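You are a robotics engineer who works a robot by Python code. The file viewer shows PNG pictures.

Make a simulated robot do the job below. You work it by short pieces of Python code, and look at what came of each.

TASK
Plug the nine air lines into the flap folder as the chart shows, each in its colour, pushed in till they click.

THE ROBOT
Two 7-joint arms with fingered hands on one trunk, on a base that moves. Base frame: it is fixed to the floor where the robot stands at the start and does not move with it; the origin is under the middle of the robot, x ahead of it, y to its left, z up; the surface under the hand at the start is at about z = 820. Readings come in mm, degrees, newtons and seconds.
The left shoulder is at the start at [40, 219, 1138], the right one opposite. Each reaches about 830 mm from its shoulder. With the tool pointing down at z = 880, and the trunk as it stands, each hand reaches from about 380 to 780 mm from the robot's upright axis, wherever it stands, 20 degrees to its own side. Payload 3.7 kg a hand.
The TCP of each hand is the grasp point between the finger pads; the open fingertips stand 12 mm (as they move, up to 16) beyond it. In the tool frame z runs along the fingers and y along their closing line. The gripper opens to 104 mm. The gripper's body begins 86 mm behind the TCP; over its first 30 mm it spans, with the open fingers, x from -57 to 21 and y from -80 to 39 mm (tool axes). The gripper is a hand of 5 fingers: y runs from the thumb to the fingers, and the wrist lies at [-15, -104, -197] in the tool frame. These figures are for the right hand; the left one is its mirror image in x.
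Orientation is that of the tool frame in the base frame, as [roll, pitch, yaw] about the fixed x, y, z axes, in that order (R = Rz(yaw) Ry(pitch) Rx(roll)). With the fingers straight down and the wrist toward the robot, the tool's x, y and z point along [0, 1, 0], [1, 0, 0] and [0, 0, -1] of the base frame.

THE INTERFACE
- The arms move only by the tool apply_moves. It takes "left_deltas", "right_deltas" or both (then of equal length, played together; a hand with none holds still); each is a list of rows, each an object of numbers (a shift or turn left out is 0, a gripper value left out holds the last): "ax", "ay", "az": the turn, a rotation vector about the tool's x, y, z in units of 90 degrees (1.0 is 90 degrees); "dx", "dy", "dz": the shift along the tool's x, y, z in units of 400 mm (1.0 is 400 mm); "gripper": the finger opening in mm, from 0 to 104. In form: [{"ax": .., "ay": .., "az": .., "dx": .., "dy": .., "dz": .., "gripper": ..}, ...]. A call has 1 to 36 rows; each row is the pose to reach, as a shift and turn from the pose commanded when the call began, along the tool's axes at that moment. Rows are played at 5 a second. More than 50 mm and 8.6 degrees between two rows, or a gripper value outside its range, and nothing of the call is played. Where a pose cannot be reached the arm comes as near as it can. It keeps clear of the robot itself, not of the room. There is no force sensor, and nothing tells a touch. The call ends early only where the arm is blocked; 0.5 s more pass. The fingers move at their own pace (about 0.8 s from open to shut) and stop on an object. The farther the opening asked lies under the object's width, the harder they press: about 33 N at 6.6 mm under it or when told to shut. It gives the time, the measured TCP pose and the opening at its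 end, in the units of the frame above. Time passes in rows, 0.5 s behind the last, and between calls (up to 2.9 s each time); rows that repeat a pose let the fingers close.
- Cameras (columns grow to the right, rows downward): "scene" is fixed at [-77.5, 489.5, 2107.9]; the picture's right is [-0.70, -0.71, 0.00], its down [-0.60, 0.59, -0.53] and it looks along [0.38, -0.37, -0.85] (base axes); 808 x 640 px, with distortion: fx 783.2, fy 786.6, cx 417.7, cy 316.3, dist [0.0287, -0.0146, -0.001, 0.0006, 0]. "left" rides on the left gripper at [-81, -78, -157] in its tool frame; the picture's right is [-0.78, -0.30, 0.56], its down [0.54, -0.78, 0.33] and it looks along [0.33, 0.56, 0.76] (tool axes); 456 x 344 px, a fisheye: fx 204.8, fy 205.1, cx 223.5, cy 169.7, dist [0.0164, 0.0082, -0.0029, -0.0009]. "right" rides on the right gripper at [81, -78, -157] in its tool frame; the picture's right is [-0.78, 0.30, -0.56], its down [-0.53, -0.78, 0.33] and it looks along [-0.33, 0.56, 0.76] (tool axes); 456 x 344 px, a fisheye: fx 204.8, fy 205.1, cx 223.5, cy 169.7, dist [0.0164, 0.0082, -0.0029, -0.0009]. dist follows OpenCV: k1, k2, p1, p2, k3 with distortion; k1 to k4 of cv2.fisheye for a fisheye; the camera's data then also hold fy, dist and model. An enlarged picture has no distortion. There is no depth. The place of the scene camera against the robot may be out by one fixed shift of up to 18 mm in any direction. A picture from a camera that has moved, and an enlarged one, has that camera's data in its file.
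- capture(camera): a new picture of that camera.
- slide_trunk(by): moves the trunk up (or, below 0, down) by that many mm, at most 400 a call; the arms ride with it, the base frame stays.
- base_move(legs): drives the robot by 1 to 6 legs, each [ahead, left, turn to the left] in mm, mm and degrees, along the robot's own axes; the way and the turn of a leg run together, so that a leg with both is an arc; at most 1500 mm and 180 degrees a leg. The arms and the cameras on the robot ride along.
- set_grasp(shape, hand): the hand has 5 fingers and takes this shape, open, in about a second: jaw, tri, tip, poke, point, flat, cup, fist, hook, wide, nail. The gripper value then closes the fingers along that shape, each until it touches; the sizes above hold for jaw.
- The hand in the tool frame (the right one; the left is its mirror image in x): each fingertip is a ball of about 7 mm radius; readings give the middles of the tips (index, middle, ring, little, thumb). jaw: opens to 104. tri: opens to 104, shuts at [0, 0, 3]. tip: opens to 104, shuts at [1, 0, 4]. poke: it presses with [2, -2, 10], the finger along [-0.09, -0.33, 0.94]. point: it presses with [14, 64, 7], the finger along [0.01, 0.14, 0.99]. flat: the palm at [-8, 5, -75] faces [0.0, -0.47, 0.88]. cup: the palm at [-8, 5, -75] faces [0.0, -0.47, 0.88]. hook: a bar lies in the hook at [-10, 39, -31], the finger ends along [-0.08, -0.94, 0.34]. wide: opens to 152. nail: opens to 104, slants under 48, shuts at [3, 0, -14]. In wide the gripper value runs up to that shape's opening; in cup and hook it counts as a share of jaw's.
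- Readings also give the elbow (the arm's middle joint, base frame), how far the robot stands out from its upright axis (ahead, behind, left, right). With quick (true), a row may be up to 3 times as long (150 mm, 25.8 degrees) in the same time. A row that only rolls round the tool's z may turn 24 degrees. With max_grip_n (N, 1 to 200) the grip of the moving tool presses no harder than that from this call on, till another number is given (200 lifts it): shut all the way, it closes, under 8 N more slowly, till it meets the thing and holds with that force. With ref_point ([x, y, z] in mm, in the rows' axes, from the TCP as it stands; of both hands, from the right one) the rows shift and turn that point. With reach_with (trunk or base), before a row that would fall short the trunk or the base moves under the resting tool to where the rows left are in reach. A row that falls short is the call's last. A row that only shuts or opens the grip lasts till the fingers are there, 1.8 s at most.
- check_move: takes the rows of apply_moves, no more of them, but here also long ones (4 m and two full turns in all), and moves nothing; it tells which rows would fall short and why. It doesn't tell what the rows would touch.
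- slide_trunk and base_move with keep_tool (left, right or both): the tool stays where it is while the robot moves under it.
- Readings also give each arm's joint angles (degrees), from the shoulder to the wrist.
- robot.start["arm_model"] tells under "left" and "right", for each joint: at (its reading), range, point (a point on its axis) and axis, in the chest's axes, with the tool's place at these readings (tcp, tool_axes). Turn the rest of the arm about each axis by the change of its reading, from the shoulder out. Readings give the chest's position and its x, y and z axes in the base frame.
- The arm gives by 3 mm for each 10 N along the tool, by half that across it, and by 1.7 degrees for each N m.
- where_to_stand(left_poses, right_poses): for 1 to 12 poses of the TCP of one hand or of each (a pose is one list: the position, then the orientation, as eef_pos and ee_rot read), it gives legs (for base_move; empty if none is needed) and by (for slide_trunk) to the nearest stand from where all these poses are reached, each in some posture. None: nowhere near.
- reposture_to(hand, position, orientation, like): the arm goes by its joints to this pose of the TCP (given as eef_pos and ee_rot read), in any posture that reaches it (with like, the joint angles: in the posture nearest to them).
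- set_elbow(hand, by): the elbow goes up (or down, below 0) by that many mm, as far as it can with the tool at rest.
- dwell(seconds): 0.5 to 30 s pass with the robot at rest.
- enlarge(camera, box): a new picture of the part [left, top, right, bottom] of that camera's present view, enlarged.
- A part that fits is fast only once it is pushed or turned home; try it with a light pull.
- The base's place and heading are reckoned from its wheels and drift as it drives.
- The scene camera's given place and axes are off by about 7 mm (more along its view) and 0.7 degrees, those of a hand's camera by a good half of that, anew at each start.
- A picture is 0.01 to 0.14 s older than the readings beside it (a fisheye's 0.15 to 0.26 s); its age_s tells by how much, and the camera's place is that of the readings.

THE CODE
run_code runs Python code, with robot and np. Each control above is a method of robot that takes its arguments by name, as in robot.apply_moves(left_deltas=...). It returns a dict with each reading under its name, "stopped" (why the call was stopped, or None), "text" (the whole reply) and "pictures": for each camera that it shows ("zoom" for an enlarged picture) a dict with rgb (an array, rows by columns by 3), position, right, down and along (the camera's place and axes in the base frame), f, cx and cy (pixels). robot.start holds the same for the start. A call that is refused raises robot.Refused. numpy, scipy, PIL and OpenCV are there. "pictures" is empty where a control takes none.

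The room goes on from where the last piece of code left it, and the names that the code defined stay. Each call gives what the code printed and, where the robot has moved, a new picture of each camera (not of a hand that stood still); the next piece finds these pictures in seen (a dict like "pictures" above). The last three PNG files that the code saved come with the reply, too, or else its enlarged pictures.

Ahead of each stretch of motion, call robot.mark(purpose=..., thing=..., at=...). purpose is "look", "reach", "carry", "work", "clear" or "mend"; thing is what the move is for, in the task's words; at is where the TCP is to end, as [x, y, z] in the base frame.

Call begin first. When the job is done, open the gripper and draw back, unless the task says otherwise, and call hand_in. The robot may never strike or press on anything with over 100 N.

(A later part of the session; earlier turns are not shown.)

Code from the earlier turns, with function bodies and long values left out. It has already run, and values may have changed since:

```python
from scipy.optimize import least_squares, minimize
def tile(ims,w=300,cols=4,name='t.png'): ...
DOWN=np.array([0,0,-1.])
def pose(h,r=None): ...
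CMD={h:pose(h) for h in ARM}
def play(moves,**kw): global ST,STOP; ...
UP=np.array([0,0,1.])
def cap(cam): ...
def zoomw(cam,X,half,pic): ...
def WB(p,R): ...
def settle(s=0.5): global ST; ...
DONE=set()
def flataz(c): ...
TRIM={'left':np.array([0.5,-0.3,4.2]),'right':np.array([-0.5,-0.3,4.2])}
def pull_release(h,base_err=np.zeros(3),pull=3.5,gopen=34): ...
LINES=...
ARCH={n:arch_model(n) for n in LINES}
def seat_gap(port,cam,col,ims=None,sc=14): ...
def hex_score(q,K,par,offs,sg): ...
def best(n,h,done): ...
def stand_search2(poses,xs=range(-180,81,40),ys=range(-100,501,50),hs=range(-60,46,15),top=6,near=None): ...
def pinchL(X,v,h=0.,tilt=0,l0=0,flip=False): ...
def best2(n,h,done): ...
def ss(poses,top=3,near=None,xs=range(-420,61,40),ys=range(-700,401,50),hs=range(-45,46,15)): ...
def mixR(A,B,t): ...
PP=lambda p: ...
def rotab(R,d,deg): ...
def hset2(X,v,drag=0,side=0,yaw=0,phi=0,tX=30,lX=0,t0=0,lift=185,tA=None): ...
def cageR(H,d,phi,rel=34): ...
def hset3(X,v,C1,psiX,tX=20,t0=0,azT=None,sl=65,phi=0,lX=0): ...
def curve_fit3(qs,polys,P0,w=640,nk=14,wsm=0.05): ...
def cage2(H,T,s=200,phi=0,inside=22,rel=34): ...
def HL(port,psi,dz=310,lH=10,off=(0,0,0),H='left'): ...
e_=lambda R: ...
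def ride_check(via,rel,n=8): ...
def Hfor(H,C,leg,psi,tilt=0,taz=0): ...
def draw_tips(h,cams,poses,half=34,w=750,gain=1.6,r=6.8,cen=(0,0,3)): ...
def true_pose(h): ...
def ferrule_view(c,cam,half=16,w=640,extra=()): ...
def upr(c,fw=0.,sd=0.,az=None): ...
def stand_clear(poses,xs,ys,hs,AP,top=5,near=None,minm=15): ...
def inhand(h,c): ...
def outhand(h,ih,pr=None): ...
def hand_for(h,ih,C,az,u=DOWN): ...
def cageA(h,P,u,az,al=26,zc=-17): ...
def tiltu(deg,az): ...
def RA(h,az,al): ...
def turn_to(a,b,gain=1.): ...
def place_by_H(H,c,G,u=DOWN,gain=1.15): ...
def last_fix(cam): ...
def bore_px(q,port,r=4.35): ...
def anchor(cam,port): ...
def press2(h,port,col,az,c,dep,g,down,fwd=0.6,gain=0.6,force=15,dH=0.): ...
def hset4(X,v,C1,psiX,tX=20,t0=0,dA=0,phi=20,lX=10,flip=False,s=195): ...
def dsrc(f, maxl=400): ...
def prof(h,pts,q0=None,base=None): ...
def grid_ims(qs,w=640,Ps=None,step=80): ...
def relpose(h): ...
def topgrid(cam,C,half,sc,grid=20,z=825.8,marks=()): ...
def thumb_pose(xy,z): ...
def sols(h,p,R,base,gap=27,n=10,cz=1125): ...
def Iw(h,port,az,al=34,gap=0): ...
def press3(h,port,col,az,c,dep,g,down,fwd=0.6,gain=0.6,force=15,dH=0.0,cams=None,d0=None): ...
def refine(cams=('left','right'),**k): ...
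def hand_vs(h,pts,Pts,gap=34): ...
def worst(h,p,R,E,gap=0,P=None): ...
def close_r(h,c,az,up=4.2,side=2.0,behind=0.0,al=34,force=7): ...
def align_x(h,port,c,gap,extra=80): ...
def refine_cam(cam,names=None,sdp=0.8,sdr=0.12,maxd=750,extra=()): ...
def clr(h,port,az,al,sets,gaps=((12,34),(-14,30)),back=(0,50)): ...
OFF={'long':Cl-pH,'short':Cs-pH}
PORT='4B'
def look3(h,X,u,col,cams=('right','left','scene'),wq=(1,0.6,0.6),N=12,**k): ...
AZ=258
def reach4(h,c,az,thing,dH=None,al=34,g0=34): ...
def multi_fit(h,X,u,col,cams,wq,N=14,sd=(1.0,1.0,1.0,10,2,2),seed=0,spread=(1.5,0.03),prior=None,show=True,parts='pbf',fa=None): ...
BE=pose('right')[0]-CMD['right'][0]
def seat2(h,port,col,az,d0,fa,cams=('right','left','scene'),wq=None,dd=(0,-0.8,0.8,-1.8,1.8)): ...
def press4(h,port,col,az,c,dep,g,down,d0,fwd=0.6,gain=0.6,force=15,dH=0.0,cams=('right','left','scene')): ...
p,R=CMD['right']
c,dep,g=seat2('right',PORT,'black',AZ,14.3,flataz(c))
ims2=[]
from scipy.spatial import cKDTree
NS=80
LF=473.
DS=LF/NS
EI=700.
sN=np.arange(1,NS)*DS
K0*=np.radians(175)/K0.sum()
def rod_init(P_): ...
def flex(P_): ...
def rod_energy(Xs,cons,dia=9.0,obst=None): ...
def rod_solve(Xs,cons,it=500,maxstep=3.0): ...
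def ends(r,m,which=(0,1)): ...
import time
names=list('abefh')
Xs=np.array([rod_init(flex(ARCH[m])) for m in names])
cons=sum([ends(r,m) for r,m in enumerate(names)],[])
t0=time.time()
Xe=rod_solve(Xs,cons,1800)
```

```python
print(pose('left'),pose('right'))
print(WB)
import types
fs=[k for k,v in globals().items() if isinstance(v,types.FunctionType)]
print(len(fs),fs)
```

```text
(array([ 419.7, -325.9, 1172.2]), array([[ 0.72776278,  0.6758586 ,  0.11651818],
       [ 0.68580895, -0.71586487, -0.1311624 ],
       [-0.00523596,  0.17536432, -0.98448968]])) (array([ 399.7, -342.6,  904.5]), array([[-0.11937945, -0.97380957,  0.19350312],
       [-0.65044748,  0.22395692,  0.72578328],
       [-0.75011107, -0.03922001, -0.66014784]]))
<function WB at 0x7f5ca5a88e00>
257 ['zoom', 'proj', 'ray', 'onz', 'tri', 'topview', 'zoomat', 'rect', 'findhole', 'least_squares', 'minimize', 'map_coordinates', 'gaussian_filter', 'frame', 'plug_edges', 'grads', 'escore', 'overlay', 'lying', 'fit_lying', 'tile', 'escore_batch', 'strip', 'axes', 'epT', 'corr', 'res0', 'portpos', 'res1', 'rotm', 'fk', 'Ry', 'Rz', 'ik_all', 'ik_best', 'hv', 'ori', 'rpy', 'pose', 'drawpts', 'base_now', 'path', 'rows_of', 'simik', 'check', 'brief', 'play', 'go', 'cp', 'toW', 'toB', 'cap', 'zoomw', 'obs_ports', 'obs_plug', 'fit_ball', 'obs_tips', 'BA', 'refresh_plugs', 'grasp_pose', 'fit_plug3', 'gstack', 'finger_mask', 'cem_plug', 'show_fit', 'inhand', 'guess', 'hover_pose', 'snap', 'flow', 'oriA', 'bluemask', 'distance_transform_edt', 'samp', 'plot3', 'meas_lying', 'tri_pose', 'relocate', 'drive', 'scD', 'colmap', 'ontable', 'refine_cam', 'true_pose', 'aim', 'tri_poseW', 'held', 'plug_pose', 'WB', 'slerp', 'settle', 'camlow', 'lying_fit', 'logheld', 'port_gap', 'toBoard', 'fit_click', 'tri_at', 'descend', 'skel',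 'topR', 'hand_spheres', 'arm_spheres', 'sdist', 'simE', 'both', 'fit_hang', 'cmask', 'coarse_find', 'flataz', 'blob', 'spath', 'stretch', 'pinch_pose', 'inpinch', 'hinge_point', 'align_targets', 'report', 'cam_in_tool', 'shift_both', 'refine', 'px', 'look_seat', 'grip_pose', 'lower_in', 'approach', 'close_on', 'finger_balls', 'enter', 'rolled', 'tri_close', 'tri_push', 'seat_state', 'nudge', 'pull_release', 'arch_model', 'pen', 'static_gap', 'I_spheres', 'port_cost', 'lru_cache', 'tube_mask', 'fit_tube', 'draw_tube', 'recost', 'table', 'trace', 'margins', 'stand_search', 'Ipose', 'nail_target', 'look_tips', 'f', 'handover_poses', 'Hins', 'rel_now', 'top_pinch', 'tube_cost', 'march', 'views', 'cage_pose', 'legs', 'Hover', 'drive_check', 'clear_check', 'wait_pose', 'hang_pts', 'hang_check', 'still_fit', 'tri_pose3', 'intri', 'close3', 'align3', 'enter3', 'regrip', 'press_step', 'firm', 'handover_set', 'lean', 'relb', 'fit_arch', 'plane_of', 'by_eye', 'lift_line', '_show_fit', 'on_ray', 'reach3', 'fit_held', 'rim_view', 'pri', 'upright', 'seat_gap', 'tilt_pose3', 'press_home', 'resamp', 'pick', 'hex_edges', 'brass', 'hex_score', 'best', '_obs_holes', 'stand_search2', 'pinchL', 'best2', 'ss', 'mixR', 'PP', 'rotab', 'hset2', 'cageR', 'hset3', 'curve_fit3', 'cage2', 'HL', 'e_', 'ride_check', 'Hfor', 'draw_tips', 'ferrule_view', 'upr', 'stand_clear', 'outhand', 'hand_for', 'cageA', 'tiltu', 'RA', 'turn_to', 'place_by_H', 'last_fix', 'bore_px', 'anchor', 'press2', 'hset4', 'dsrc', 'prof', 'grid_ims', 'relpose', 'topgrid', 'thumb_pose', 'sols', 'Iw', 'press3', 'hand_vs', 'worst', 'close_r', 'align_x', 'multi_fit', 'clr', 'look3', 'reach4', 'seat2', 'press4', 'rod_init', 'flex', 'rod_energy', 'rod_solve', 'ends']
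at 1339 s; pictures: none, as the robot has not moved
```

```python
for n in ['rod_init','flex','rod_energy','rod_solve','ends','cageA','cage2','place_by_H','Hfor','look3','reach4','close_r','align_x','enter3','seat2','press4','pull_release']:
    print('#####',n)
    try:
        dsrc(globals()[n])
    except Exception as e:
        print('ERR',e)
```

```text
1 /= ->D; ori h 'A' ('u', 'D') al ()/5 ->R; np .array P float ()/2 R None None s2 2 t2 [] zc * - R t2 RET
##### cage2
cage2 (H, T, s=200, phi=0, inside=22, rel=34)
  s 10 / ->k; int k ()/1 ->('i', 'T'); i [] ('T', 'i') 1 + [] ('T', 'i') [] - ('k', 'i') - * + ->('Xp', 'T'); i 5 - [] ('T', 'i') 3 + [] - ->('d', 'd'); np .linalg .norm d ()/1 /= ->d; cageR ('H', 'd') ('phi', 'rel') ()/4 ->R;
  ('Xp', 'R') None None s2 2 t2 [] inside 4 - * + R t2 RET
##### place_by_H
place_by_H (H, c, G, u=array([ 0.,  0., -1.]), gain=1.15)
  true_pose H ()/1 unpack_sequenc ->('pt', 'Rt'); turn_to c 1 [] ('u', 'gain') ()/3 ->Q; turn_to c 1 [] u 1.0 0.3 gain 1 - * + ()/3 ->Q1; aim ('H', 'G') ('Q1', 'pt') c 0 [] - @ + ('Q', 'Rt') @ ()/3 RET
##### Hfor
Hfor (H, C, leg, psi, tilt=0, taz=0)
  Rz np .radians psi PSI0 - ()/1 ()/1 ->('Q', 'C'); Q OFF leg [] @ - lean Q RH0 @ ('tilt', 'taz') ()/3 t2 RET
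##### look3
look3 (h, X, u, col, cams=('right', 'left', 'scene'), wq=(1, 0.6, 0.6), N=12, **k)
  refine cams ()/1 multi_fit ('h', 'X') ('u', 'col') cams list wq ()/1 t6 'N' N m1 k dict_merge ()/1 ->c; intri ('h', 'c') ()/2 report PORT c AZ ()/3 c RET
##### reach4
reach4 (h, c, az, thing, dH=None, al=34, g0=34)
  epT EPOCH ()/1 unpack_sequenc ->('Re', '_'); dH pop_jump_if_no c jump_forward c 0 [] dH + t1 tuple c 1 None binary_slice ()/1 + ->cn;
  aim h l1 tri_pose3 ('h', 'cn') ('az', 'al') 0.0 3.9 ()/6 list_extend ()/6 ()/0 ->t; CMD h [] unpack_sequenc ->('pc', 'Rc'); t 1 [] None None s2 2 t2 [] ->('z', 't'); 0 [] pc - z @ ->far;
  far 25 bool(>) pop_jump_if_fa t 0 [] ('z', 'far') * 0.55 * - t 1 [] t2 t l2 jump_forward t l1 ->wp;
  h path ('pc', 'Rc') wp 16 ('step',) ()/4 None t2 m1 ->mv;
  dH pop_jump_if_no
  OTHER h [] ->Hh; spath l0 CMD Hh [] list_extend CMD Hh [] 0 [] Re .T dH @ + CMD Hh [] 1 [] t2 l1 list_append ()/6 25 (4, 3) ('step', 'boxes') c2 ()/1 None t2 mv Hh store_subscr
  stretch mv h [] 0 [] max len mv Hh [] 0 [] ()/1 1 + len mv h [] 0 [] ()/1 ()/2 CMD h [] ()/3 None t2 mv h store_subscr
  mv h [] 0 [] list np .linspace g0 28 len mv h [] 0 [] ()/1 ()/3 ()/1 t2 mv h store_subscr
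  robot .mark 'reach' ('thing', 't') 0 [] .tolist ()/0 ('purpose', 'thing', 'at') ()/3 play mv ()/1 settle 0.8 ()/1 cn RET
##### close_r
close_r (h, c, az, up=4.2, side=2.0, behind=0.0, al=34, force=7)
  true_pose h ()/1 unpack_sequenc ->('pt', 'Rt'); c 0 [] Rt None None s2 1 t2 [] side * + t1 tuple c 1 None binary_slice ()/1 + ->cc; close3 ('h', 'cc') ('az', 'al') ('behind', 'up') force ('al', 'behind', 'up', 'force') ()/7 RETNone
##### align_x
align_x (h, port, c, gap, extra=80)
  align3 ('h', 'port') ('c', 'gap') ()/4 unpack_sequenc ->('mv', 'cn'); OTHER h [] ->Hh; epT EPOCH ()/1 unpack_sequenc ->('Re', '_'); len ('mv', 'Hh') [] 0 [] ()/1 ->('n', 'Re'); .T np .r_ c 1 [] None 2 binary_slice 0 t2 [] @ extra * ->e;
  enumerate ('mv', 'Hh') [] 0 [] ()/1 get_iter i p R swap l0 swap get_iter for_iter unpack_sequenc ->i; unpack_sequenc ->('p', 'R'); ('p', 'e') i 1 + * n / + R t2 list_append jump_backward end_for swap ->R; ->p; ->i; None t2 ('mv', 'Hh') store_subscr
  robot .mark 'carry' 'plug into ' port + ('mv', 'h') [] 0 [] -1 [] 0 [] get_iter x swap l0 swap get_iter for_iter ->x; float x ()/1 list_append jump_backward end_for swap ->x; ('purpose', 'thing', 'at') ()/3 play mv ()/1 settle 0.5 ()/1 cn RET
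  swap
  swap ->R; ->p; ->i; reraise
  swap
  swap ->x; reraise
##### enter3
enter3 (h, port, c, depth=7.5, withH=True)
  c 0 [] 27 c 1 [] * + portpos port BOARD ()/2 - ->e; np .r_ e None 2 binary_slice 0 t2 [] neg ->lat; 31 np .r_ c 1 [] None 2 binary_slice 0 t2 [] * ->up;
  ('lat', 'lat') UP max e 2 [] 1.0 - 0 ()/2 * - l2 (1.5, 0) (4.5, 0.4) depth 1 t2 t3 get_iter z f swap l0 swap get_iter for_iter unpack_sequenc ->('z', 'f'); ('lat', 'up') f * + UP e 2 [] z + * - list_append jump_backward end_for swap ->f; ->z; + ->ds;
  robot .mark 'work' 'plug into ' port + CMD h [] 0 [] ds -1 [] + .tolist ()/0 ('purpose', 'thing', 'at') ()/3
  shift_both ('h', 'ds') None withH ()/4 RET
  swap
  swap ->f; ->z; reraise
##### seat2
seat2 (h, port, col, az, d0, fa, cams=('right', 'left', 'scene'), wq=None, dd=(0, -0.8, 0.8, -1.8, 1.8))
  refine cams ()/1 PP port ()/1 ->K; wq copy to_bool pop_jump_if_tr 1 l1 0.6 l1 len cams ()/1 1 - * + ->wq;
  K d0 t2 <code> make_function set_function_a ->pr_;
  cams get_iter cm swap l0 swap get_iter for_iter ->cm; zoomw cm K UP 27 d0 - * + 34 cap cm ()/1 ()/4 1 [] list_append jump_backward end_for ->qs; ->cm; zip ('wq', 'qs') ()/2 get_iter w q swap l0 swap get_iter for_iter unpack_sequenc ->('w', 'q'); q pop_jump_if_no jump_backward w list_append jump_backward end_for ->wq; ->w; ->q; qs get_iter q swap l0 swap get_iter for_iter ->('q', 'q'); pop_jump_if_no jump_backward q list_append jump_backward end_for ->qs; ->q; l0 ->res;
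  enumerate dd get_iter d df swap l0 swap get_iter for_iter ->d; (0, -7, 7) get_iter get_iter for_iter ->df; d df t2 list_append jump_backward end_for jump_backward end_for swap ->df; ->d; ()/1 get_iter for_iter unpack_sequenc ->i; unpack_sequenc ->d; ->df;
  K UP 27 d0 - d - * + ->Xi; min range 0 60 1 ()/3 Xi df fa t3 <code> make_function set_function_a ('key',) ()/2 ->ro;
  res .append cem_plug qs Xi t1 tuple frame DOWN np .radians ro ()/1 (1, 0, 0) ()/3 ()/1 + ('h', 'col') i (0.7, 0.5, 0.5, 4, 1.5, 1.5) ('wq', 'pr_') 300 False d0 6 bool(<) pop_jump_if_fa 'pbf' jump_forward 'bf' ('seed', 'sd', 'wq', 'prior', 'N', 'coarse', 'parts') ()/11 ()/1 jump_backward
  end_for
  res .sort <code> make_function ('key',) ()/1 res 0 [] unpack_sequenc ->c; ->s; ->_; hv az ()/1 neg ->D; np .cross UP D ()/2 ->S; c 0 [] 27 c 1 [] * + K - 2 [] neg ->dep;
  true_pose h ()/1 unpack_sequenc ->pt; ->Rt; pt Rt TRIM h [] @ + K - ->g;
  print '%s depth %.1f lean fwd %.1f side %.1f flat %.0f score %.2f | grip fwd %.1f side %.1f up %.1f' port dep np .degrees c 1 [] D @ ()/1 np .degrees c 1 [] S @ ()/1 flataz c ()/1 s g D @ g S @ g 2 [] t9 % 'alt' res 1 6 binary_slice get_iter r swap l0 swap get_iter for_iter ->r; round r 1 [] 2 ()/2 round r 0 [] 0 [] 27 r 0 [] 1 [] * + K - 2 [] neg 1 ()/2 t2 list_append jump_backward end_for swap ->r; ()/3
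  tile show_fit qs c h 600 ('w',) ()/4 600 len qs ()/1 ()/3 print 'lag' pose h ()/1 0 [] CMD h [] 0 [] - BE - .round 1 ()/1 ()/2 intri h c ()/2 c dep g t3 RET
  swap
  swap ->cm; reraise
  swap
  swap ->q; ->w; reraise
  swap
  swap ->q; reraise
  swap
  swap ->df; ->d; reraise
  swap
  swap ->r; reraise
##### press4
press4 (h, port, col, az, c, dep, g, down, d0, fwd=0.6, gain=0.6, force=15, dH=0.0, cams=('right', 'left', 'scene'))
  max 2 int np .ceil abs down ()/1 3 / ()/1 ()/1 1 + ()/2 ->rows; nudge ('h', 'c') ('g', 'dep') ('gain', 'down') rows ('rows',) ()/7 ->pts; epT EPOCH ()/1 unpack_sequenc ->Re; ->_;
  enumerate pts ()/1 get_iter i p R swap l0 swap get_iter for_iter unpack_sequenc ->i; unpack_sequenc ->p; ->R; p Re .T hv az ()/1 neg @ fwd * i 1 + * len pts ()/1 / + R t2 list_append jump_backward end_for ->pts; ->p; ->i; ->R;
  robot .mark 'work' 'press the plug home in ' port + pts -1 [] 0 [] .tolist ()/0 ('purpose', 'thing', 'at') ()/3 ('h', 'pts') 0 t2 m1 ->mv;
  dH to_bool pop_jump_if_fa
  OTHER h [] ->Hh; range len pts ()/1 ()/1 get_iter i swap l0 swap get_iter for_iter ->i; CMD Hh [] 0 [] UP dH * i 1 + * len pts ()/1 / - CMD Hh [] 1 [] t2 list_append jump_backward end_for swap ->i; None t2 mv Hh store_subscr
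  play mv force ('max_grip_n',) ()/2 settle 0.5 ()/1
  seat2 ('h', 'port') ('col', 'az') d0 flataz c ()/1 cams ()/7 RET
  swap
  swap ->R; ->p; ->i; reraise
  swap
  swap ->i; reraise
##### pull_release
pull_release (h, base_err=array([0., 0., 0.]), pull=3.5, gopen=34)
  CMD h [] unpack_sequenc ->('pc', 'Rc'); pose h ()/1 0 [] base_err - ->pn;
  robot .mark 'work' 'light pull on the plug' pn UP pull * + .tolist ()/0 ('purpose', 'thing', 'at') ()/3
  play h 0.5 ('pc', 'pn') + * Rc t2 ('pn', 'Rc') t2 pn UP pull * + Rc t2 pn UP pull * + Rc t2 pn UP 1 * + Rc t2 pn UP 2 * + Rc t2 l6 None None None None 24 gopen l6 t2 m1 ()/1 RETNone
at 1339 s; pictures: none, as the robot has not moved
```

```python
from PIL import Image
ps={c:robot.capture(camera=c)['pictures'][c] for c in ['scene','left','right']}
im=np.zeros((688,808+456,3),np.uint8)
im[:640,:808]=ps['scene']['rgb'];im[:344,808:]=ps['left']['rgb'];im[344:,808:]=ps['right']['rgb']
Image.fromarray(im).save('all.png')
```

```text
at 1339 s; pictures: all.png
```

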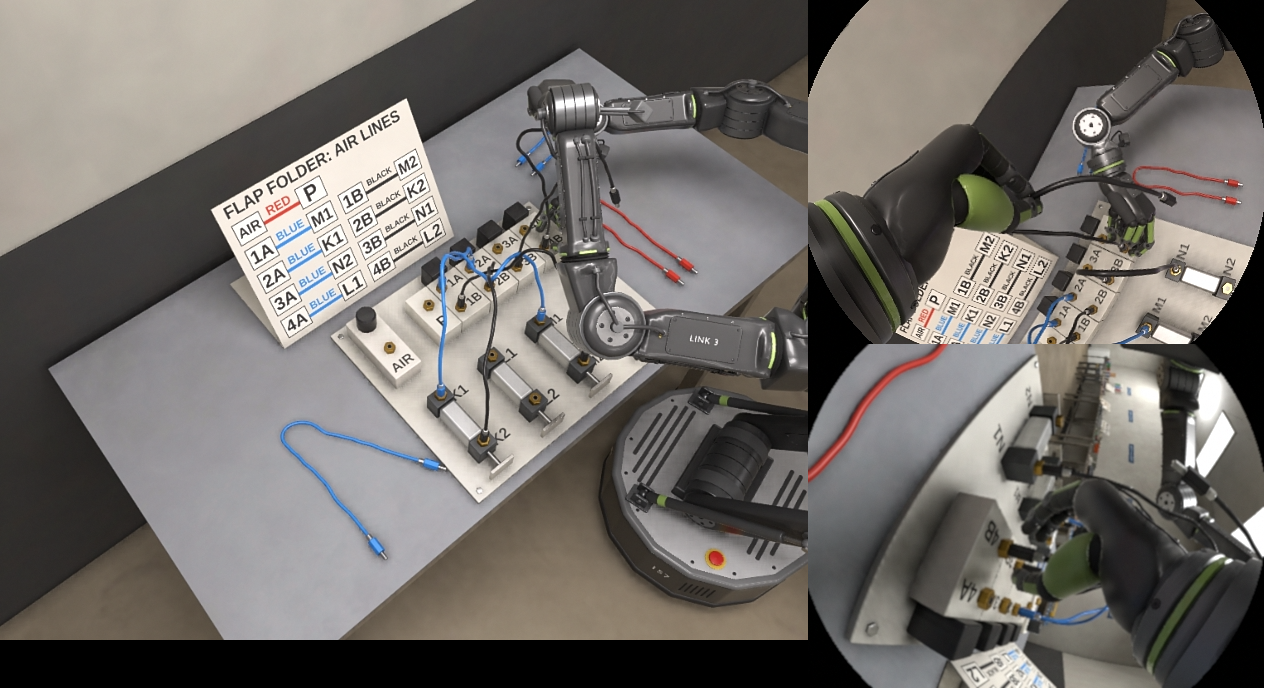

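```python
for n in ['rod_init','flex','rod_energy','rod_solve','ends','cageA','cageR','cage2','hand_spheres','arm_spheres','clear_check','hang_check','ride_check']:
    print('#####',n)
    try:
        dsrc(globals()[n])
    except Exception as e:
        print('ERR',e)
```

```text
; ->u; ->kp;
  p pop_jump_if_no
  Xs r i t2 [] p - ->e; E 0.5 kp * e * e @ += ->('E', 'G'); r i t2 copy copy [] kp e * += swap swap store_subscr F .append kp e * ()/1
  u pop_jump_if_no jump_backward
  min i NS 1 - ()/2 ->j; t r j t2 [] u - ->e; ('E', 'kb') e * e @ += ->('E', 'gt'); r j t2 copy copy [] 2 kb * e * += swap swap store_subscr jump_backward
  end_for
  ('gt', 'gt') t * .sum 2 ()/1 (Ellipsis, None) [] t * - l (Ellipsis, None) [] / ->('gd', 'G'); None None s2 1 None s2 t2 copy copy [] gd += swap swap store_subscr G None None s2 None -1 s2 t2 copy copy [] gd -= swap swap store_subscr
  0.0002 DS * ->wz; E wz Xs (Ellipsis, 2) [] .sum ()/0 * += ->('E', 'G'); (Ellipsis, 2) copy copy [] wz += swap swap store_subscr
  Xs .reshape -1 3 ()/2 ->P_; cKDTree P_ ()/1 .query_pairs dia 'ndarray' ('output_type',) ()/2 ->pr; pr pr None None s2 0 t2 [] NS 1 + // pr None None s2 1 t2 [] NS 1 + // != [] ->pr;
  G .reshape -1 3 ()/2 ->Gf;
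  len pr ()/1 to_bool pop_jump_if_fa
  P_ pr None None s2 0 t2 [] [] P_ pr None None s2 1 t2 [] [] - ->v; np .linalg .norm v 1 ('axis',) ()/2 ->dd; 0.6 ->kc; E 0.5 kc * dia dd - 2 ** .sum ()/0 * += ->E; kc neg dia dd - * dd / None None s2 None t2 [] v * ->f;
  np .add .at Gf pr None None s2 0 t2 [] f ()/3 np .add .at Gf pr None None s2 1 t2 [] f neg ()/3
  ('E', 'G') F t3 RET
##### rod_solve
rod_solve (Xs, cons, it=500, maxstep=3.0)
  Xs .shape ->sh; Xs .ravel ()/0 .copy ()/0 ->x;
  range max 1 it 60 // ()/2 ()/1 get_iter for_iter ->k;
  minimize cons sh t2 <code> make_function set_function_a x True 'L-BFGS-B' list zip ('x', 'maxstep') - ('x', 'maxstep') + ()/2 ()/1 dict 60 20 ('maxiter', 'maxcor') ()/2 ('jac', 'method', 'bounds', 'options') ()/6 ->('s', 's'); .x ->x; jump_backward
  end_for
  x .reshape sh ()/1 RET
##### ends
ends (r, m, which=(0, 1))
  l0 ->o;
  0 which contains_op pop_jump_if_fa o .append r 0 PP LINES m [] 0 [] ()/1 UP 36 * + UP 6.0 t5 ()/1
  1 which contains_op pop_jump_if_fa o .append r NS PP LINES m [] 1 [] ()/1 UP 36 * + DOWN 6.0 t5 ()/1
  o RET
##### cageA
cageA (h, P, u, az, al=26, zc=-17)
  np .array u float ()/2 np .linalg .norm u ()/1 / ->u; hv az ()/1 neg ->('D', 'D'); ('D', 'u') @ u * - ->('D', 'D'); np .linalg .norm D ()/1 /= ->D; ori h 'A' ('u', 'D') al ()/5 ->R; np .array P float ()/2 R None None s2 2 t2 [] zc * - R t2 RET
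##### cageR
cageR (H, d, phi, rel=34)
  np .degrees np .arctan2 d 1 [] d 0 [] ()/2 ()/1 ->az; np .degrees np .arcsin d 2 [] ()/1 ()/1 ->('sl', 'H'); 'right' bool(==) pop_jump_if_fa az 90 - jump_forward az 90 + ->psi;
  rotab topR ('psi', 'sl') rel - az 180 + ()/3 ('d', 'phi') ()/3 RET
##### cage2
cage2 (H, T, s=200, phi=0, inside=22, rel=34)
  s 10 / ->k; int k ()/1 ->('i', 'T'); i [] ('T', 'i') 1 + [] ('T', 'i') [] - ('k', 'i') - * + ->('Xp', 'T'); i 5 - [] ('T', 'i') 3 + [] - ->('d', 'd'); np .linalg .norm d ()/1 /= ->d; cageR ('H', 'd') ('phi', 'rel') ()/4 ->R;
  ('Xp', 'R') None None s2 2 t2 [] inside 4 - * + R t2 RET
##### hand_spheres
hand_spheres (h, gap=0)
  gap 2 / ->o;
  0 7 o + 3 7 t4 0 20 o 0.9 * + -10 8 t4 2 34 o 0.8 * + -24 9 t4 5 46 o 0.45 * + -50 11 t4 (6, 30, -82, 14)
  0 -8 o - 3 8 t4 1 -18 o 0.8 * - -16 9.5 t4 2 -28 o 0.6 * - -35 11 t4 8 -32 o 0.3 * - -60 19 t4 (5, -35, -85, 25)
  (-9, -4, -47, 8) (-25, -7, -55, 8) (-36, -9, -62, 8) (-10, 14, -40, 9) (-27, 12, -46, 9) (-13, 36, -48, 11) (-31, 33, -50, 11) (-47, 24, -56, 10)
  (-5, 0, -95, 26) (-35, 0, -95, 24) (-5, -40, -115, 28) (-32, -40, -115, 26) (-15, -65, -145, 38) (-15, -104, -197, 52)
  (81, -78, -157, 22) (92, -86, -172, 19) (50, -78, -160, 18) (-18, 28, -82, 14) (-42, 22, -82, 14)
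  l29 ->S;
  np .array S float ()/2 ->S;
  h 'left' bool(==) pop_jump_if_fa S None None s2 0 t2 copy copy [] -1 *= swap swap store_subscr
  S RET
##### arm_spheres
arm_spheres (h, p, R, E=None, gap=0, Sh=None)
  hand_spheres ('h', 'gap') ()/2 ->S; np .c_ ('p', 'S') None None s2 None 3 s2 t2 [] R .T @ + S None None s2 3 t2 [] t2 [] ->X;
  E pop_jump_if_no
  X 23 None 3 s2 t2 [] ->W; np .vstack X l1 np .linspace 0.16666666666666666 1 6 ()/3 get_iter t swap l0 swap get_iter for_iter ->t; np .r_ ('W', 'E') W - t * + t 1 bool(<) pop_jump_if_fa 48 jump_forward 60 t2 [] list_append jump_backward end_for swap ->t; + ()/1 ->X;
  Sh pop_jump_if_no np .vstack X l1 (0.25, 0.5, 0.75) get_iter t swap l0 swap get_iter for_iter ->t; np .r_ ('E', 'Sh') E - t * + 55 t2 [] list_append jump_backward end_for swap ->t; + ()/1 ->X;
  X RET
  swap
  swap ->t; reraise
  swap
  swap ->t; reraise
##### clear_check
clear_check (h, pts, gap=40, extra=None, every=2)
  np .vstack ARCH get_iter m swap l0 swap get_iter for_iter ->m; LINES m [] 0 [] DONE contains_op pop_jump_if_tr jump_backward ARCH m [] list_append jump_backward end_for swap ->m; extra pop_jump_if_no extra l1 jump_forward l0 + ()/1 ->AP; simE ('h', 'pts') ()/2 ->O; l0 ->o;
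  list zip ('pts', 'O') ()/2 ()/1 None None every neg s3 [] None None -1 s3 [] get_iter for_iter unpack_sequenc unpack_sequenc ->('p', 'R'); ->oo;
  arm_spheres ('h', 'p') ('R', 'oo') 1 [] gap ()/5 ->S; toW S None None s2 None 3 s2 t2 [] ()/1 S None None s2 None 3 s2 t2 store_subscr o .append round pen ('S', 'AP') ()/2 .max ()/0 ()/1 round static_gap S ()/1 ()/1 round S None None s2 2 t2 [] S None None s2 3 t2 [] - .min ()/0 ()/1 t3 ()/1 jump_backward
  end_for
  print h '(tube, chart/knob, lowest):' o ()/3 RETNone
  swap
  swap ->m; reraise
##### hang_check
hang_check (pts, every=2)
  np .vstack ARCH get_iter m swap l0 swap get_iter for_iter ->m; LINES m [] 0 [] DONE contains_op pop_jump_if_tr jump_backward ARCH m [] list_append jump_backward end_for swap ->m; ()/1 ->AP; toW np .array pts get_iter p R swap l0 swap get_iter for_iter unpack_sequenc ->('p', 'R'); p list_append jump_backward end_for swap ->R; ->p; ()/1 ()/1 ->Hs;
  OFF get_iter for_iter ->leg;
  hang_pts ('pts', 'leg') ()/2 ->C; l0 ->o;
  list zip ('C', 'Hs') ()/2 ()/1 None None every neg s3 [] None None -1 s3 [] get_iter for_iter unpack_sequenc ->('c_', 'h_');
  np .array np .arange -27 h_ 2 [] c_ 2 [] - 40 - 8 ()/3 get_iter z swap l0 swap get_iter for_iter ->('z', 'c_'); UP z * + list_append jump_backward end_for swap ->z; ()/1 ->('X', 'o'); .append round np .linalg .norm X None None s2 None t2 [] AP None [] - 2 ('axis',) ()/2 .min ()/0 ()/1 ()/1 jump_backward
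  end_for
  print leg 'to tubes' o 'tip z' C None None every neg s3 [] None None -1 s3 2 t2 [] 27 - .round ()/0 .astype int ()/1 .tolist ()/0 ()/5 jump_backward
  end_for RETNone
  swap
  swap ->m; reraise
  swap
  swap ->R; ->p; reraise
  swap
  swap ->z; reraise
##### ride_check
ride_check (via, rel, n=8)
  base_now ()/0 0 [] ->b; np .vstack ARCH get_iter m swap l0 swap get_iter for_iter ->m; LINES m [] 0 [] DONE contains_op pop_jump_if_tr jump_backward ARCH m [] list_append jump_backward end_for swap ->m; ()/1 ->AP;
  via get_iter for_iter ->g;
  m0 ->o;
  np .linspace 0 1 n ()/3 get_iter for_iter ->t;
  b np .array g ()/1 b - t * + ->bb; Rz np .radians bb 2 [] ()/1 ()/1 ->Rb;
  rel .items ()/0 get_iter for_iter unpack_sequenc ->h; unpack_sequenc ->('p', 'R');
  np .r_ bb None 2 binary_slice 0 t2 [] ('Rb', 'p') @ + ->('pw', 'Rb'); R @ ->Rw; ik_best ('h', 'pw') ('Rw', 'bb') -1 ('sg',) ()/5 unpack_sequenc ->m; ->Q; ->E; arm_spheres ('h', 'pw') Rw E 30 ()/5 ->S; o .setdefault h l0 ()/2 .append round pen S AP ()/2 .max ()/0 neg ()/1 ()/1
  h H bool(==) pop_jump_if_tr jump_backward OFF to_bool pop_jump_if_tr jump_backward
  np .arctan2 Rw (1, 1) [] Rw (0, 1) [] ()/2 np .arctan2 RH0 (1, 1) [] RH0 (0, 1) [] ()/2 - ->a;
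  OFF get_iter for_iter ->leg;
  pw Rz a ()/1 OFF leg [] @ + ->c_; np .vstack c_ 27 UP * - c_ np .linspace 0 1 25 ()/3 None None s2 None t2 [] pw c_ - * + l2 ()/1 ->Xs; o .setdefault leg l0 ()/2 .append round np .linalg .norm Xs None None s2 None t2 [] AP None [] - 2 ('axis',) ()/2 .min ()/0 ()/1 ()/1 jump_backward
  end_for jump_backward
  end_for jump_backward
  end_for
  print ('g', 'o') ()/2 np .array g float ()/2 ->b; jump_backward
  end_for RETNone
  swap
  swap ->m; reraise
at 1339 s; pictures: none, as the robot has not moved
```

```python
for n in ['rod_init','flex']:
    dsrc(globals()[n])
import inspect
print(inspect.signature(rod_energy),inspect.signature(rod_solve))
import io,contextlib
b=io.StringIO()
with contextlib.redirect_stdout(b): dsrc(rod_energy)
print(b.getvalue()[:1500])
print(NS,DS,Xe.shape)
for n in ['tri_pose3','ori','close3','align3','intri','nudge']:
    print('####');dsrc(globals()[n])
print(TRIM)
```

```text
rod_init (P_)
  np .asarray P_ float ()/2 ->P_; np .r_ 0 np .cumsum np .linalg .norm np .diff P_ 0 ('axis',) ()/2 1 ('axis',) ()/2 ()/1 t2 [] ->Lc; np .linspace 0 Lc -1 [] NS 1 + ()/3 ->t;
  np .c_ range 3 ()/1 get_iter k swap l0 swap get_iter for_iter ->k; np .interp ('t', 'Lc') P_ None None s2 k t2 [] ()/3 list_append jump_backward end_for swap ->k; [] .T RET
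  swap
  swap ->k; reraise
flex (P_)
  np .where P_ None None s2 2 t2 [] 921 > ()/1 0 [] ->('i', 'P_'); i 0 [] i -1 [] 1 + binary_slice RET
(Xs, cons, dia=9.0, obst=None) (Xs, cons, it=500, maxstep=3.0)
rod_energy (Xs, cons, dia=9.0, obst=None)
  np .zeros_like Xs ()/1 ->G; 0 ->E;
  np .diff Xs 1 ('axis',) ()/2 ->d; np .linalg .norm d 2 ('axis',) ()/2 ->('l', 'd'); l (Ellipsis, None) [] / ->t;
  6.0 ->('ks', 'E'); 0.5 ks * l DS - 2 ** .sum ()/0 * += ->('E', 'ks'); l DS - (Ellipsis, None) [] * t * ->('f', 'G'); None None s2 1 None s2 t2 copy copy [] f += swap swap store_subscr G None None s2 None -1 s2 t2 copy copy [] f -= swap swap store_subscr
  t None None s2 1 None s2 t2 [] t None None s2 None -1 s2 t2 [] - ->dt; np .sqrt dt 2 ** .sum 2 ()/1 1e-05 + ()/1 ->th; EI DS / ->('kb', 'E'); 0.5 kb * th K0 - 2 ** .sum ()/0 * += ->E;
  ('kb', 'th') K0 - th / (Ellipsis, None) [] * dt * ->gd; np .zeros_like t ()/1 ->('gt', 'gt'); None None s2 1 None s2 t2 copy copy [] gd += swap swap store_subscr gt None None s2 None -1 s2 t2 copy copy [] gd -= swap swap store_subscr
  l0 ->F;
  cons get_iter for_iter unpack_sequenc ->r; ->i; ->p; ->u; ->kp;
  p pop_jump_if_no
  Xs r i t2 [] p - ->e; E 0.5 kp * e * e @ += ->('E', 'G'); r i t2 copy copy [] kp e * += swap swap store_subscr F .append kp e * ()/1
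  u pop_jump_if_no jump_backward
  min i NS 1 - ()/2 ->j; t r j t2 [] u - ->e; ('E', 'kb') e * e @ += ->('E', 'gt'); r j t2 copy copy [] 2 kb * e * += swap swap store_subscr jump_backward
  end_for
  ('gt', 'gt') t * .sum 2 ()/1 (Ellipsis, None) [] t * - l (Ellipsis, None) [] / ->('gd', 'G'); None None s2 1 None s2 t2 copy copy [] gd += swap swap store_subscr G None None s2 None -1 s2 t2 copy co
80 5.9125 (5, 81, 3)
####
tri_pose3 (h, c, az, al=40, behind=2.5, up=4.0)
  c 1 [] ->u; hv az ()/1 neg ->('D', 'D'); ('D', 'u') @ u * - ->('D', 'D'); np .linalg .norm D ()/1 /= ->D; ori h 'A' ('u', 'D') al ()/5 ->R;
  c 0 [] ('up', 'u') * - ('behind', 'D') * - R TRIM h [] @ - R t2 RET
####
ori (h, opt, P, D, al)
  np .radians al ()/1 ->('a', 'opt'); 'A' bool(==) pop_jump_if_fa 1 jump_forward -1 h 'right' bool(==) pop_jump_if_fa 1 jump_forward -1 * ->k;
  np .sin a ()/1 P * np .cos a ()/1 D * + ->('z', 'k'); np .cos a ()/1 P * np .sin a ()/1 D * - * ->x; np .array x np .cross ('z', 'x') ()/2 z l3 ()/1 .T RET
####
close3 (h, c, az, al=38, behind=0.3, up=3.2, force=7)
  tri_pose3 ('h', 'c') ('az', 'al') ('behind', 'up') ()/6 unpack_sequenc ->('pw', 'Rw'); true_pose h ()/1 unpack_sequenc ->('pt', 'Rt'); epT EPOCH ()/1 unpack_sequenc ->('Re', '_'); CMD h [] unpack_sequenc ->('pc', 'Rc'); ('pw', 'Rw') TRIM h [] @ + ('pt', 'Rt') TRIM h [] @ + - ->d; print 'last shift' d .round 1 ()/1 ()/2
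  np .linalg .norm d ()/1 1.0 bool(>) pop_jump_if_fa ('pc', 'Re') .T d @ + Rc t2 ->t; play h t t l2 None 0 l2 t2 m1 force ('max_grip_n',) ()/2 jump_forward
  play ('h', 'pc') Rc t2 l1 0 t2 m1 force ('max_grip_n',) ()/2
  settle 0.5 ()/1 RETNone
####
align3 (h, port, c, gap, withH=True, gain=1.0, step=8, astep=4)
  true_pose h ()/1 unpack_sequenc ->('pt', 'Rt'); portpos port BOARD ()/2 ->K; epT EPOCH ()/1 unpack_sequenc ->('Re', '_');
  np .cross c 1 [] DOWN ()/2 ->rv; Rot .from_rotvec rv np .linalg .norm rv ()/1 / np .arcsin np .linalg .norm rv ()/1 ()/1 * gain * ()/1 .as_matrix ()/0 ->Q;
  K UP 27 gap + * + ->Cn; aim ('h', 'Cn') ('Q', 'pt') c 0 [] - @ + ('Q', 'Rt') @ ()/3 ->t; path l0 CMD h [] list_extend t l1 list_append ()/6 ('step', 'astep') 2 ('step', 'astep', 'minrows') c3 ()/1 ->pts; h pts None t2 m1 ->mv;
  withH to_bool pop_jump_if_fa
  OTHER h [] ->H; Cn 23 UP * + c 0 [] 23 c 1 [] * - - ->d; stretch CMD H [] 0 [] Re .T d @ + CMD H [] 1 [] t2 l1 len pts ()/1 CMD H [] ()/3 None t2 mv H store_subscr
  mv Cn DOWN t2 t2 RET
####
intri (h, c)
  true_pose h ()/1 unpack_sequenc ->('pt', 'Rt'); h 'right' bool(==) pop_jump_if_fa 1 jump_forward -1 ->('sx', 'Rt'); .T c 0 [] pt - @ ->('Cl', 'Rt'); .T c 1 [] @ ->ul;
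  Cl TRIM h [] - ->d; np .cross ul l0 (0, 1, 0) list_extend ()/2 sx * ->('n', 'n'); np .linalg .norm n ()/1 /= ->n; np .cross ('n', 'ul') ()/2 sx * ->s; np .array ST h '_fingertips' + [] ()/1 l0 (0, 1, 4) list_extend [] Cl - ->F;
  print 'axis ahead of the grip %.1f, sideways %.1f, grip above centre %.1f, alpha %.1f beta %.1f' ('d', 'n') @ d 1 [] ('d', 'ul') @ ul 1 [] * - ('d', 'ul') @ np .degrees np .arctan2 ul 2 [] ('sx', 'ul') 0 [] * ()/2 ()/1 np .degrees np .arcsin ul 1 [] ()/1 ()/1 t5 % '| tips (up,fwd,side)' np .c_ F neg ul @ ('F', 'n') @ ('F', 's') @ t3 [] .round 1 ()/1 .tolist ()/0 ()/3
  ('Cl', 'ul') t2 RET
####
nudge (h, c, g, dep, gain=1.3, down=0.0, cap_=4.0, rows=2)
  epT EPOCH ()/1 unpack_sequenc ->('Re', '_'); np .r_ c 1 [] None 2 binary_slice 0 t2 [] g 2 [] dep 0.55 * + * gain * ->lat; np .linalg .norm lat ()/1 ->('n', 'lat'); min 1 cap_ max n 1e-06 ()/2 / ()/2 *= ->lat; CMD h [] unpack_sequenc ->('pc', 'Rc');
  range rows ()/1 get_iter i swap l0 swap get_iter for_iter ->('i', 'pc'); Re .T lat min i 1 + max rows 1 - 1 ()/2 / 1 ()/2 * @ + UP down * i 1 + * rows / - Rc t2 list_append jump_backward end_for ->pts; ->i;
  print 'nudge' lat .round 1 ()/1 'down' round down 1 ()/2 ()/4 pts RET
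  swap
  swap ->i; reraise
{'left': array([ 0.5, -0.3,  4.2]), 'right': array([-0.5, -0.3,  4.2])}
at 1339 s; pictures: none, as the robot has not moved
```

```python
print(EI,K0, OFF)
import time
names=list('abefh')
# rods: h,f,e + d
sel=[names.index(m) for m in 'efh']
X0=Xe[sel]
base=[]
for r,m in enumerate('efh'): base+=ends(r,m)
K4=PP('4B');KL=PP('L2')
def dinit(way):
    return rod_init(np.array(way,float))
way=[K4+UP*36,K4+[-8,-2,70],K4+[-50,-8,100],[296,-345,985],[262,-325,985],[188,-215,985],[182,-170,990],[200,-105,995],KL+[0,-6,90],KL+UP*54]
Xd=dinit(way)
print(np.linalg.norm(np.diff(Xd,axis=0),axis=1).sum())
Xs=np.concatenate([X0,Xd[None]])
def sim(Xs,extra,it=1500):
    cons=base+[(3,0,K4+UP*36,UP,6.0)]+extra
    X=rod_solve(Xs,cons,it)
    E,G,F=rod_energy(X,cons)
    return X,F,E
t0=time.time()
Xf,F,E=sim(Xs,[(3,NS,KL+UP*54,DOWN,6.0)],3000)
print(time.time()-t0,E,np.round(F,2))
print(Xf[3][::4].round(0).tolist())
def plotX(Xs,fn='sim.png',cols=None,extra=None):
    W=Image.new('RGB',(1400,700),'white')
    from PIL import ImageDraw
    d=ImageDraw.Draw(W)
    cols=cols or ['blue','black','gray','red','green','orange','purple','brown','cyan']
    def top(p): return (350-(p[1]+160)*1.3,350-(p[0]-330)*1.3)
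    def fr(p): return (1050-(p[1]+160)*1.3,620-(p[2]-850)*1.3)
    for k in ['AIR','P','1A','2A','3A','4A','1B','2B','3B','4B','K1','L1','M1','N1','K2','L2','M2','N2']:
        p=PP(k)
        for f_ in (top,fr):
            x,y=f_(p);d.ellipse([x-8,y-8,x+8,y+8],outline='orange');d.text((x+8,y+4),k,fill='black')
    for X,c in zip(Xs,cols):
        for f_ in (top,fr): d.line([f_(p) for p in X],fill=c,width=5)
    if extra is not None:
        for s in extra:
            for f_ in (top,fr):
                x,y=f_(s[:3]);r=s[3]*1.3;d.ellipse([x-r,y-r,x+r,y+r],outline='green')
    W.save(fn)
plotX(Xf)
```

```text
700.0 [0.         0.         0.         0.         0.         0.         0.         0.         0.         0.         0.         0.         0.         0.         0.
 0.00000001 0.00000003 0.00000013 0.00000046 0.00000161 0.00000525 0.00001612 0.00004664 0.00012695 0.00032521 0.00078406 0.001779   0.00379879 0.00763408 0.01443812
 0.02569844 0.04304726 0.06786202 0.10068169 0.14057779 0.1847249  0.22844237 0.26587065 0.29121024 0.30018252 0.29121024 0.26587065 0.22844237 0.1847249  0.14057779
 0.10068169 0.06786202 0.04304726 0.02569844 0.01443812 0.00763408 0.00379879 0.001779   0.00078406 0.00032521 0.00012695 0.00004664 0.00001612 0.00000525 0.00000161
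 0.00000046 0.00000013 0.00000003 0.00000001 0.         0.         0.         0.         0.         0.         0.         0.         0.         0.         0.
 0.         0.         0.         0.        ] {'long': array([ -20.,    3., -275.]), 'short': array([-114.23237172,  -55.63224064, -132.90424124])}
508.6272357823997
6.4388957023620605 409.3696727572037 [[-0.02  0.   -0.05]
 [-0.    0.01 -0.05]
 [-0.02 -0.   -0.05]
 [ 0.01  0.   -0.05]
 [ 0.01  0.   -0.04]
 [ 0.02  0.06 -0.06]
 [-0.08 -0.02 -0.07]
 [-0.01 -0.08 -0.08]]
[[414.0, -338.0, 920.0], [409.0, -338.0, 943.0], [395.0, -337.0, 962.0], [377.0, -335.0, 976.0], [355.0, -333.0, 986.0], [333.0, -329.0, 992.0], [310.0, -324.0, 995.0], [287.0, -317.0, 997.0], [265.0, -309.0, 998.0], [246.0, -296.0, 997.0], [235.0, -275.0, 996.0], [224.0, -254.0, 999.0], [218.0, -232.0, 1004.0], [216.0, -208.0, 1006.0], [214.0, -185.0, 1006.0], [213.0, -161.0, 1005.0], [212.0, -138.0, 1001.0], [212.0, -115.0, 993.0], [212.0, -96.0, 979.0], [212.0, -81.0, 961.0], [212.0, -76.0, 938.0]]
at 1339 s; pictures: sim.png
```

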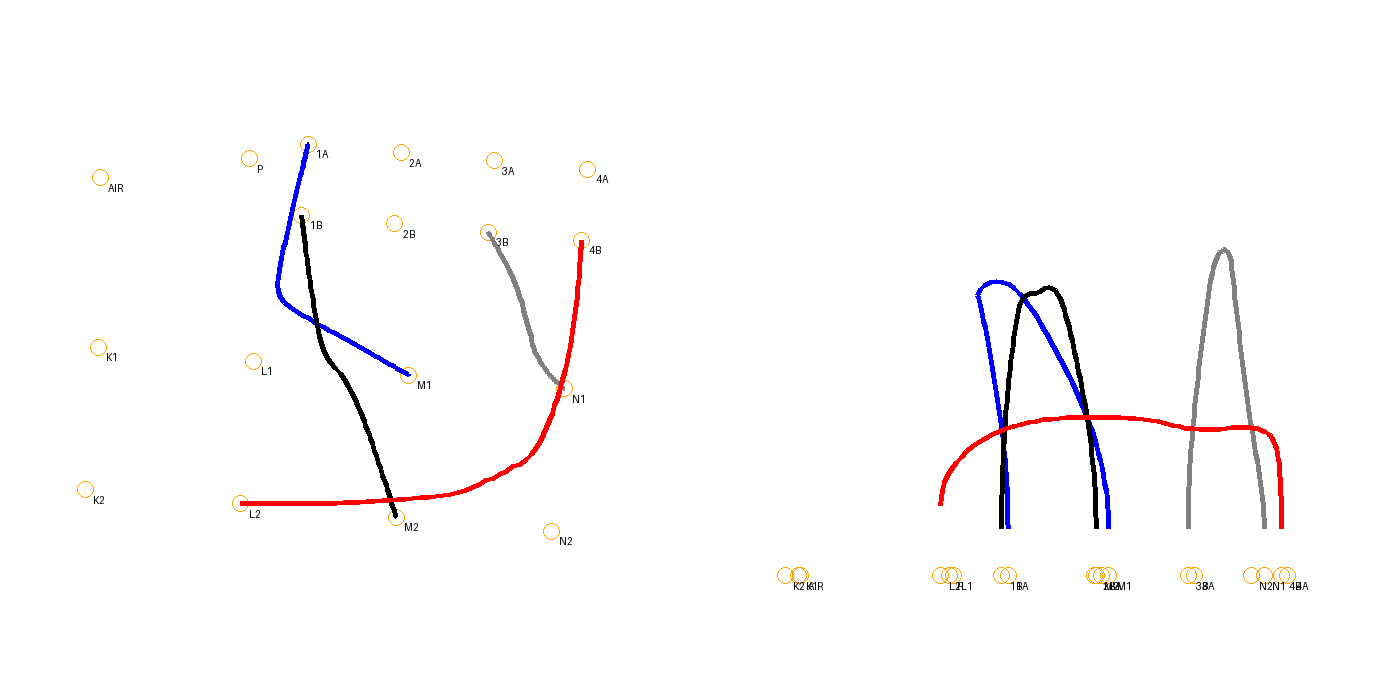

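```python
def rod_solve2(Xs,cons,loads=(),it=1500,maxstep=4.0):
    sh=Xs.shape;x=Xs.ravel().copy()
    def fg(v):
        X=v.reshape(sh);E,G,F=rod_energy(X,cons)
        for (r,end,W) in loads:
            i,j=(NS,NS-1) if end else (0,1)
            k=23.5/DS
            E+=W*((1+k)*X[r,i,2]-k*X[r,j,2]);G[r,i,2]+=W*(1+k);G[r,j,2]-=W*k
        return E,G.ravel()
    for k in range(max(1,it//150)):
        x=minimize(fg,x,jac=True,method='L-BFGS-B',bounds=list(zip(x-maxstep,x+maxstep)),options=dict(maxiter=150,maxcor=20,ftol=1e-14,gtol=1e-7)).x
    return x.reshape(sh)
def plugof(X,end=1):
    t=X[-1]-X[-2] if end else X[0]-X[1];t/=np.linalg.norm(t)
    return (X[-1] if end else X[0])+23.5*t,t
pt,Rt=true_pose('left');ring=pt+Rt@[0,0,-8]
print(ring)
t0=time.time()
for W in (0.05,0.1,0.2):
    Xd=dinit([K4+UP*36,K4+[20,10,160],ring+[25,15,-30],ring,ring+[-50,-35,-10],[345,-400,1065]])[None]
    X=rod_solve2(Xd,[(0,0,K4+UP*36,UP,6.0),(0,int(round(NS-171/DS)),ring,None,1.0)],[(0,1,W)],4500)
    c_,t_=plugof(X[0]);print(W,c_.round(0),t_.round(2),np.degrees(np.arccos(-t_[2])).round(0),time.time()-t0)
c=look3.__defaults__
print(c)
QS=[zoomw(cm,np.array([335,-410,1040.]),60,cap(cm)) for cm in ('right','left','scene')]
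tile([q['rgb'] for q in QS if q is not None],400,3)
```

```text
[ 430.54083485 -328.09467472 1181.84135218]
0.05 [ 323. -411. 1052.] [-0.4  -0.31 -0.86] 30.0 3.742258310317993
0.1 [ 349. -391. 1028.] [-0.22 -0.17 -0.96] 16.0 7.4531638622283936
0.2 [ 374. -371. 1010.] [-0.08 -0.06 -0.99] 6.0 11.177340507507324
(('right', 'left', 'scene'), (1, 0.6, 0.6), 12)
Traceback (most recent call last):
  File "code528", line 26, in <module>
    tile([q['rgb'] for q in QS if q is not None],400,3)
          ~^^^^^^^
TypeError: tuple indices must be integers or slices, not str
at 1339 s; pictures: 9674_zoom.png, 9676_zoom.png, 9678_zoom.png
```

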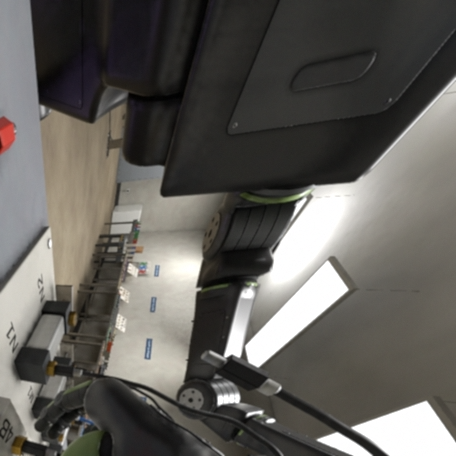

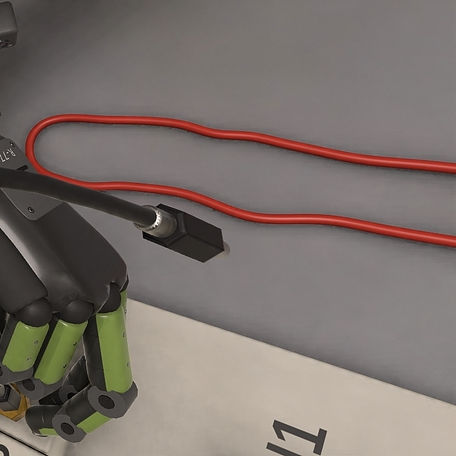

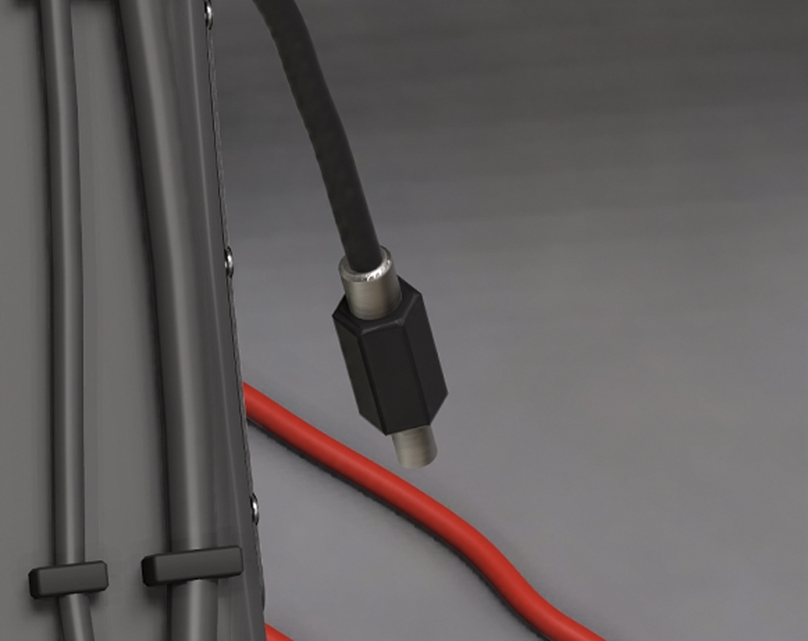

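```python
W=0.065
res={}
t0=time.time()
for s,ringp in [(120,[200,-150,1020]),(140,[195,-175,1030]),(140,[195,-180,1060]),(160,[190,-205,1045])]:
    k=int(round(NS-(s-23.5)/DS))
    X=rod_solve2(Xf,base+[(3,0,K4+UP*36,UP,6.0),(3,k,np.array(ringp,float),None,1.0)],[(3,1,W)],3000)
    c_,t_=plugof(X[3]);E,G,F=rod_energy(X,base+[(3,0,K4+UP*36,UP,6.0),(3,k,np.array(ringp,float),None,1.0)])
    tt=X[3,k+1]-X[3,k-1];tt/=np.linalg.norm(tt)
    print(s,ringp,'plug',c_.round(0),t_.round(2),np.degrees(np.arccos(-t_[2])).round(0),'ring force',F[-1].round(2),'tangent',tt.round(2),round(time.time()-t0))
    res[(s,ringp[2])]=X
plotX(res[(140,1030)])
```

```text
120 [200, -150, 1020] plug [180. -67. 940.] [-0.15  0.62 -0.77] 40.0 ring force [-0.   -0.08 -0.1 ] tangent [-0.21  0.88 -0.44] 7
140 [195, -175, 1030] plug [173. -82. 927.] [-0.11  0.55 -0.83] 34.0 ring force [ 0.03 -0.06 -0.18] tangent [-0.27  0.85 -0.45] 14
140 [195, -180, 1060] plug [176. -79. 966.] [-0.09  0.58 -0.81] 36.0 ring force [ 0.09 -0.02 -0.19] tangent [-0.24  0.93 -0.27] 18
160 [190, -205, 1045] plug [173. -95. 934.] [-0.06  0.56 -0.83] 34.0 ring force [ 0.13 -0.07 -0.16] tangent [-0.28  0.89 -0.36] 22
at 1339 s; pictures: sim.png
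```

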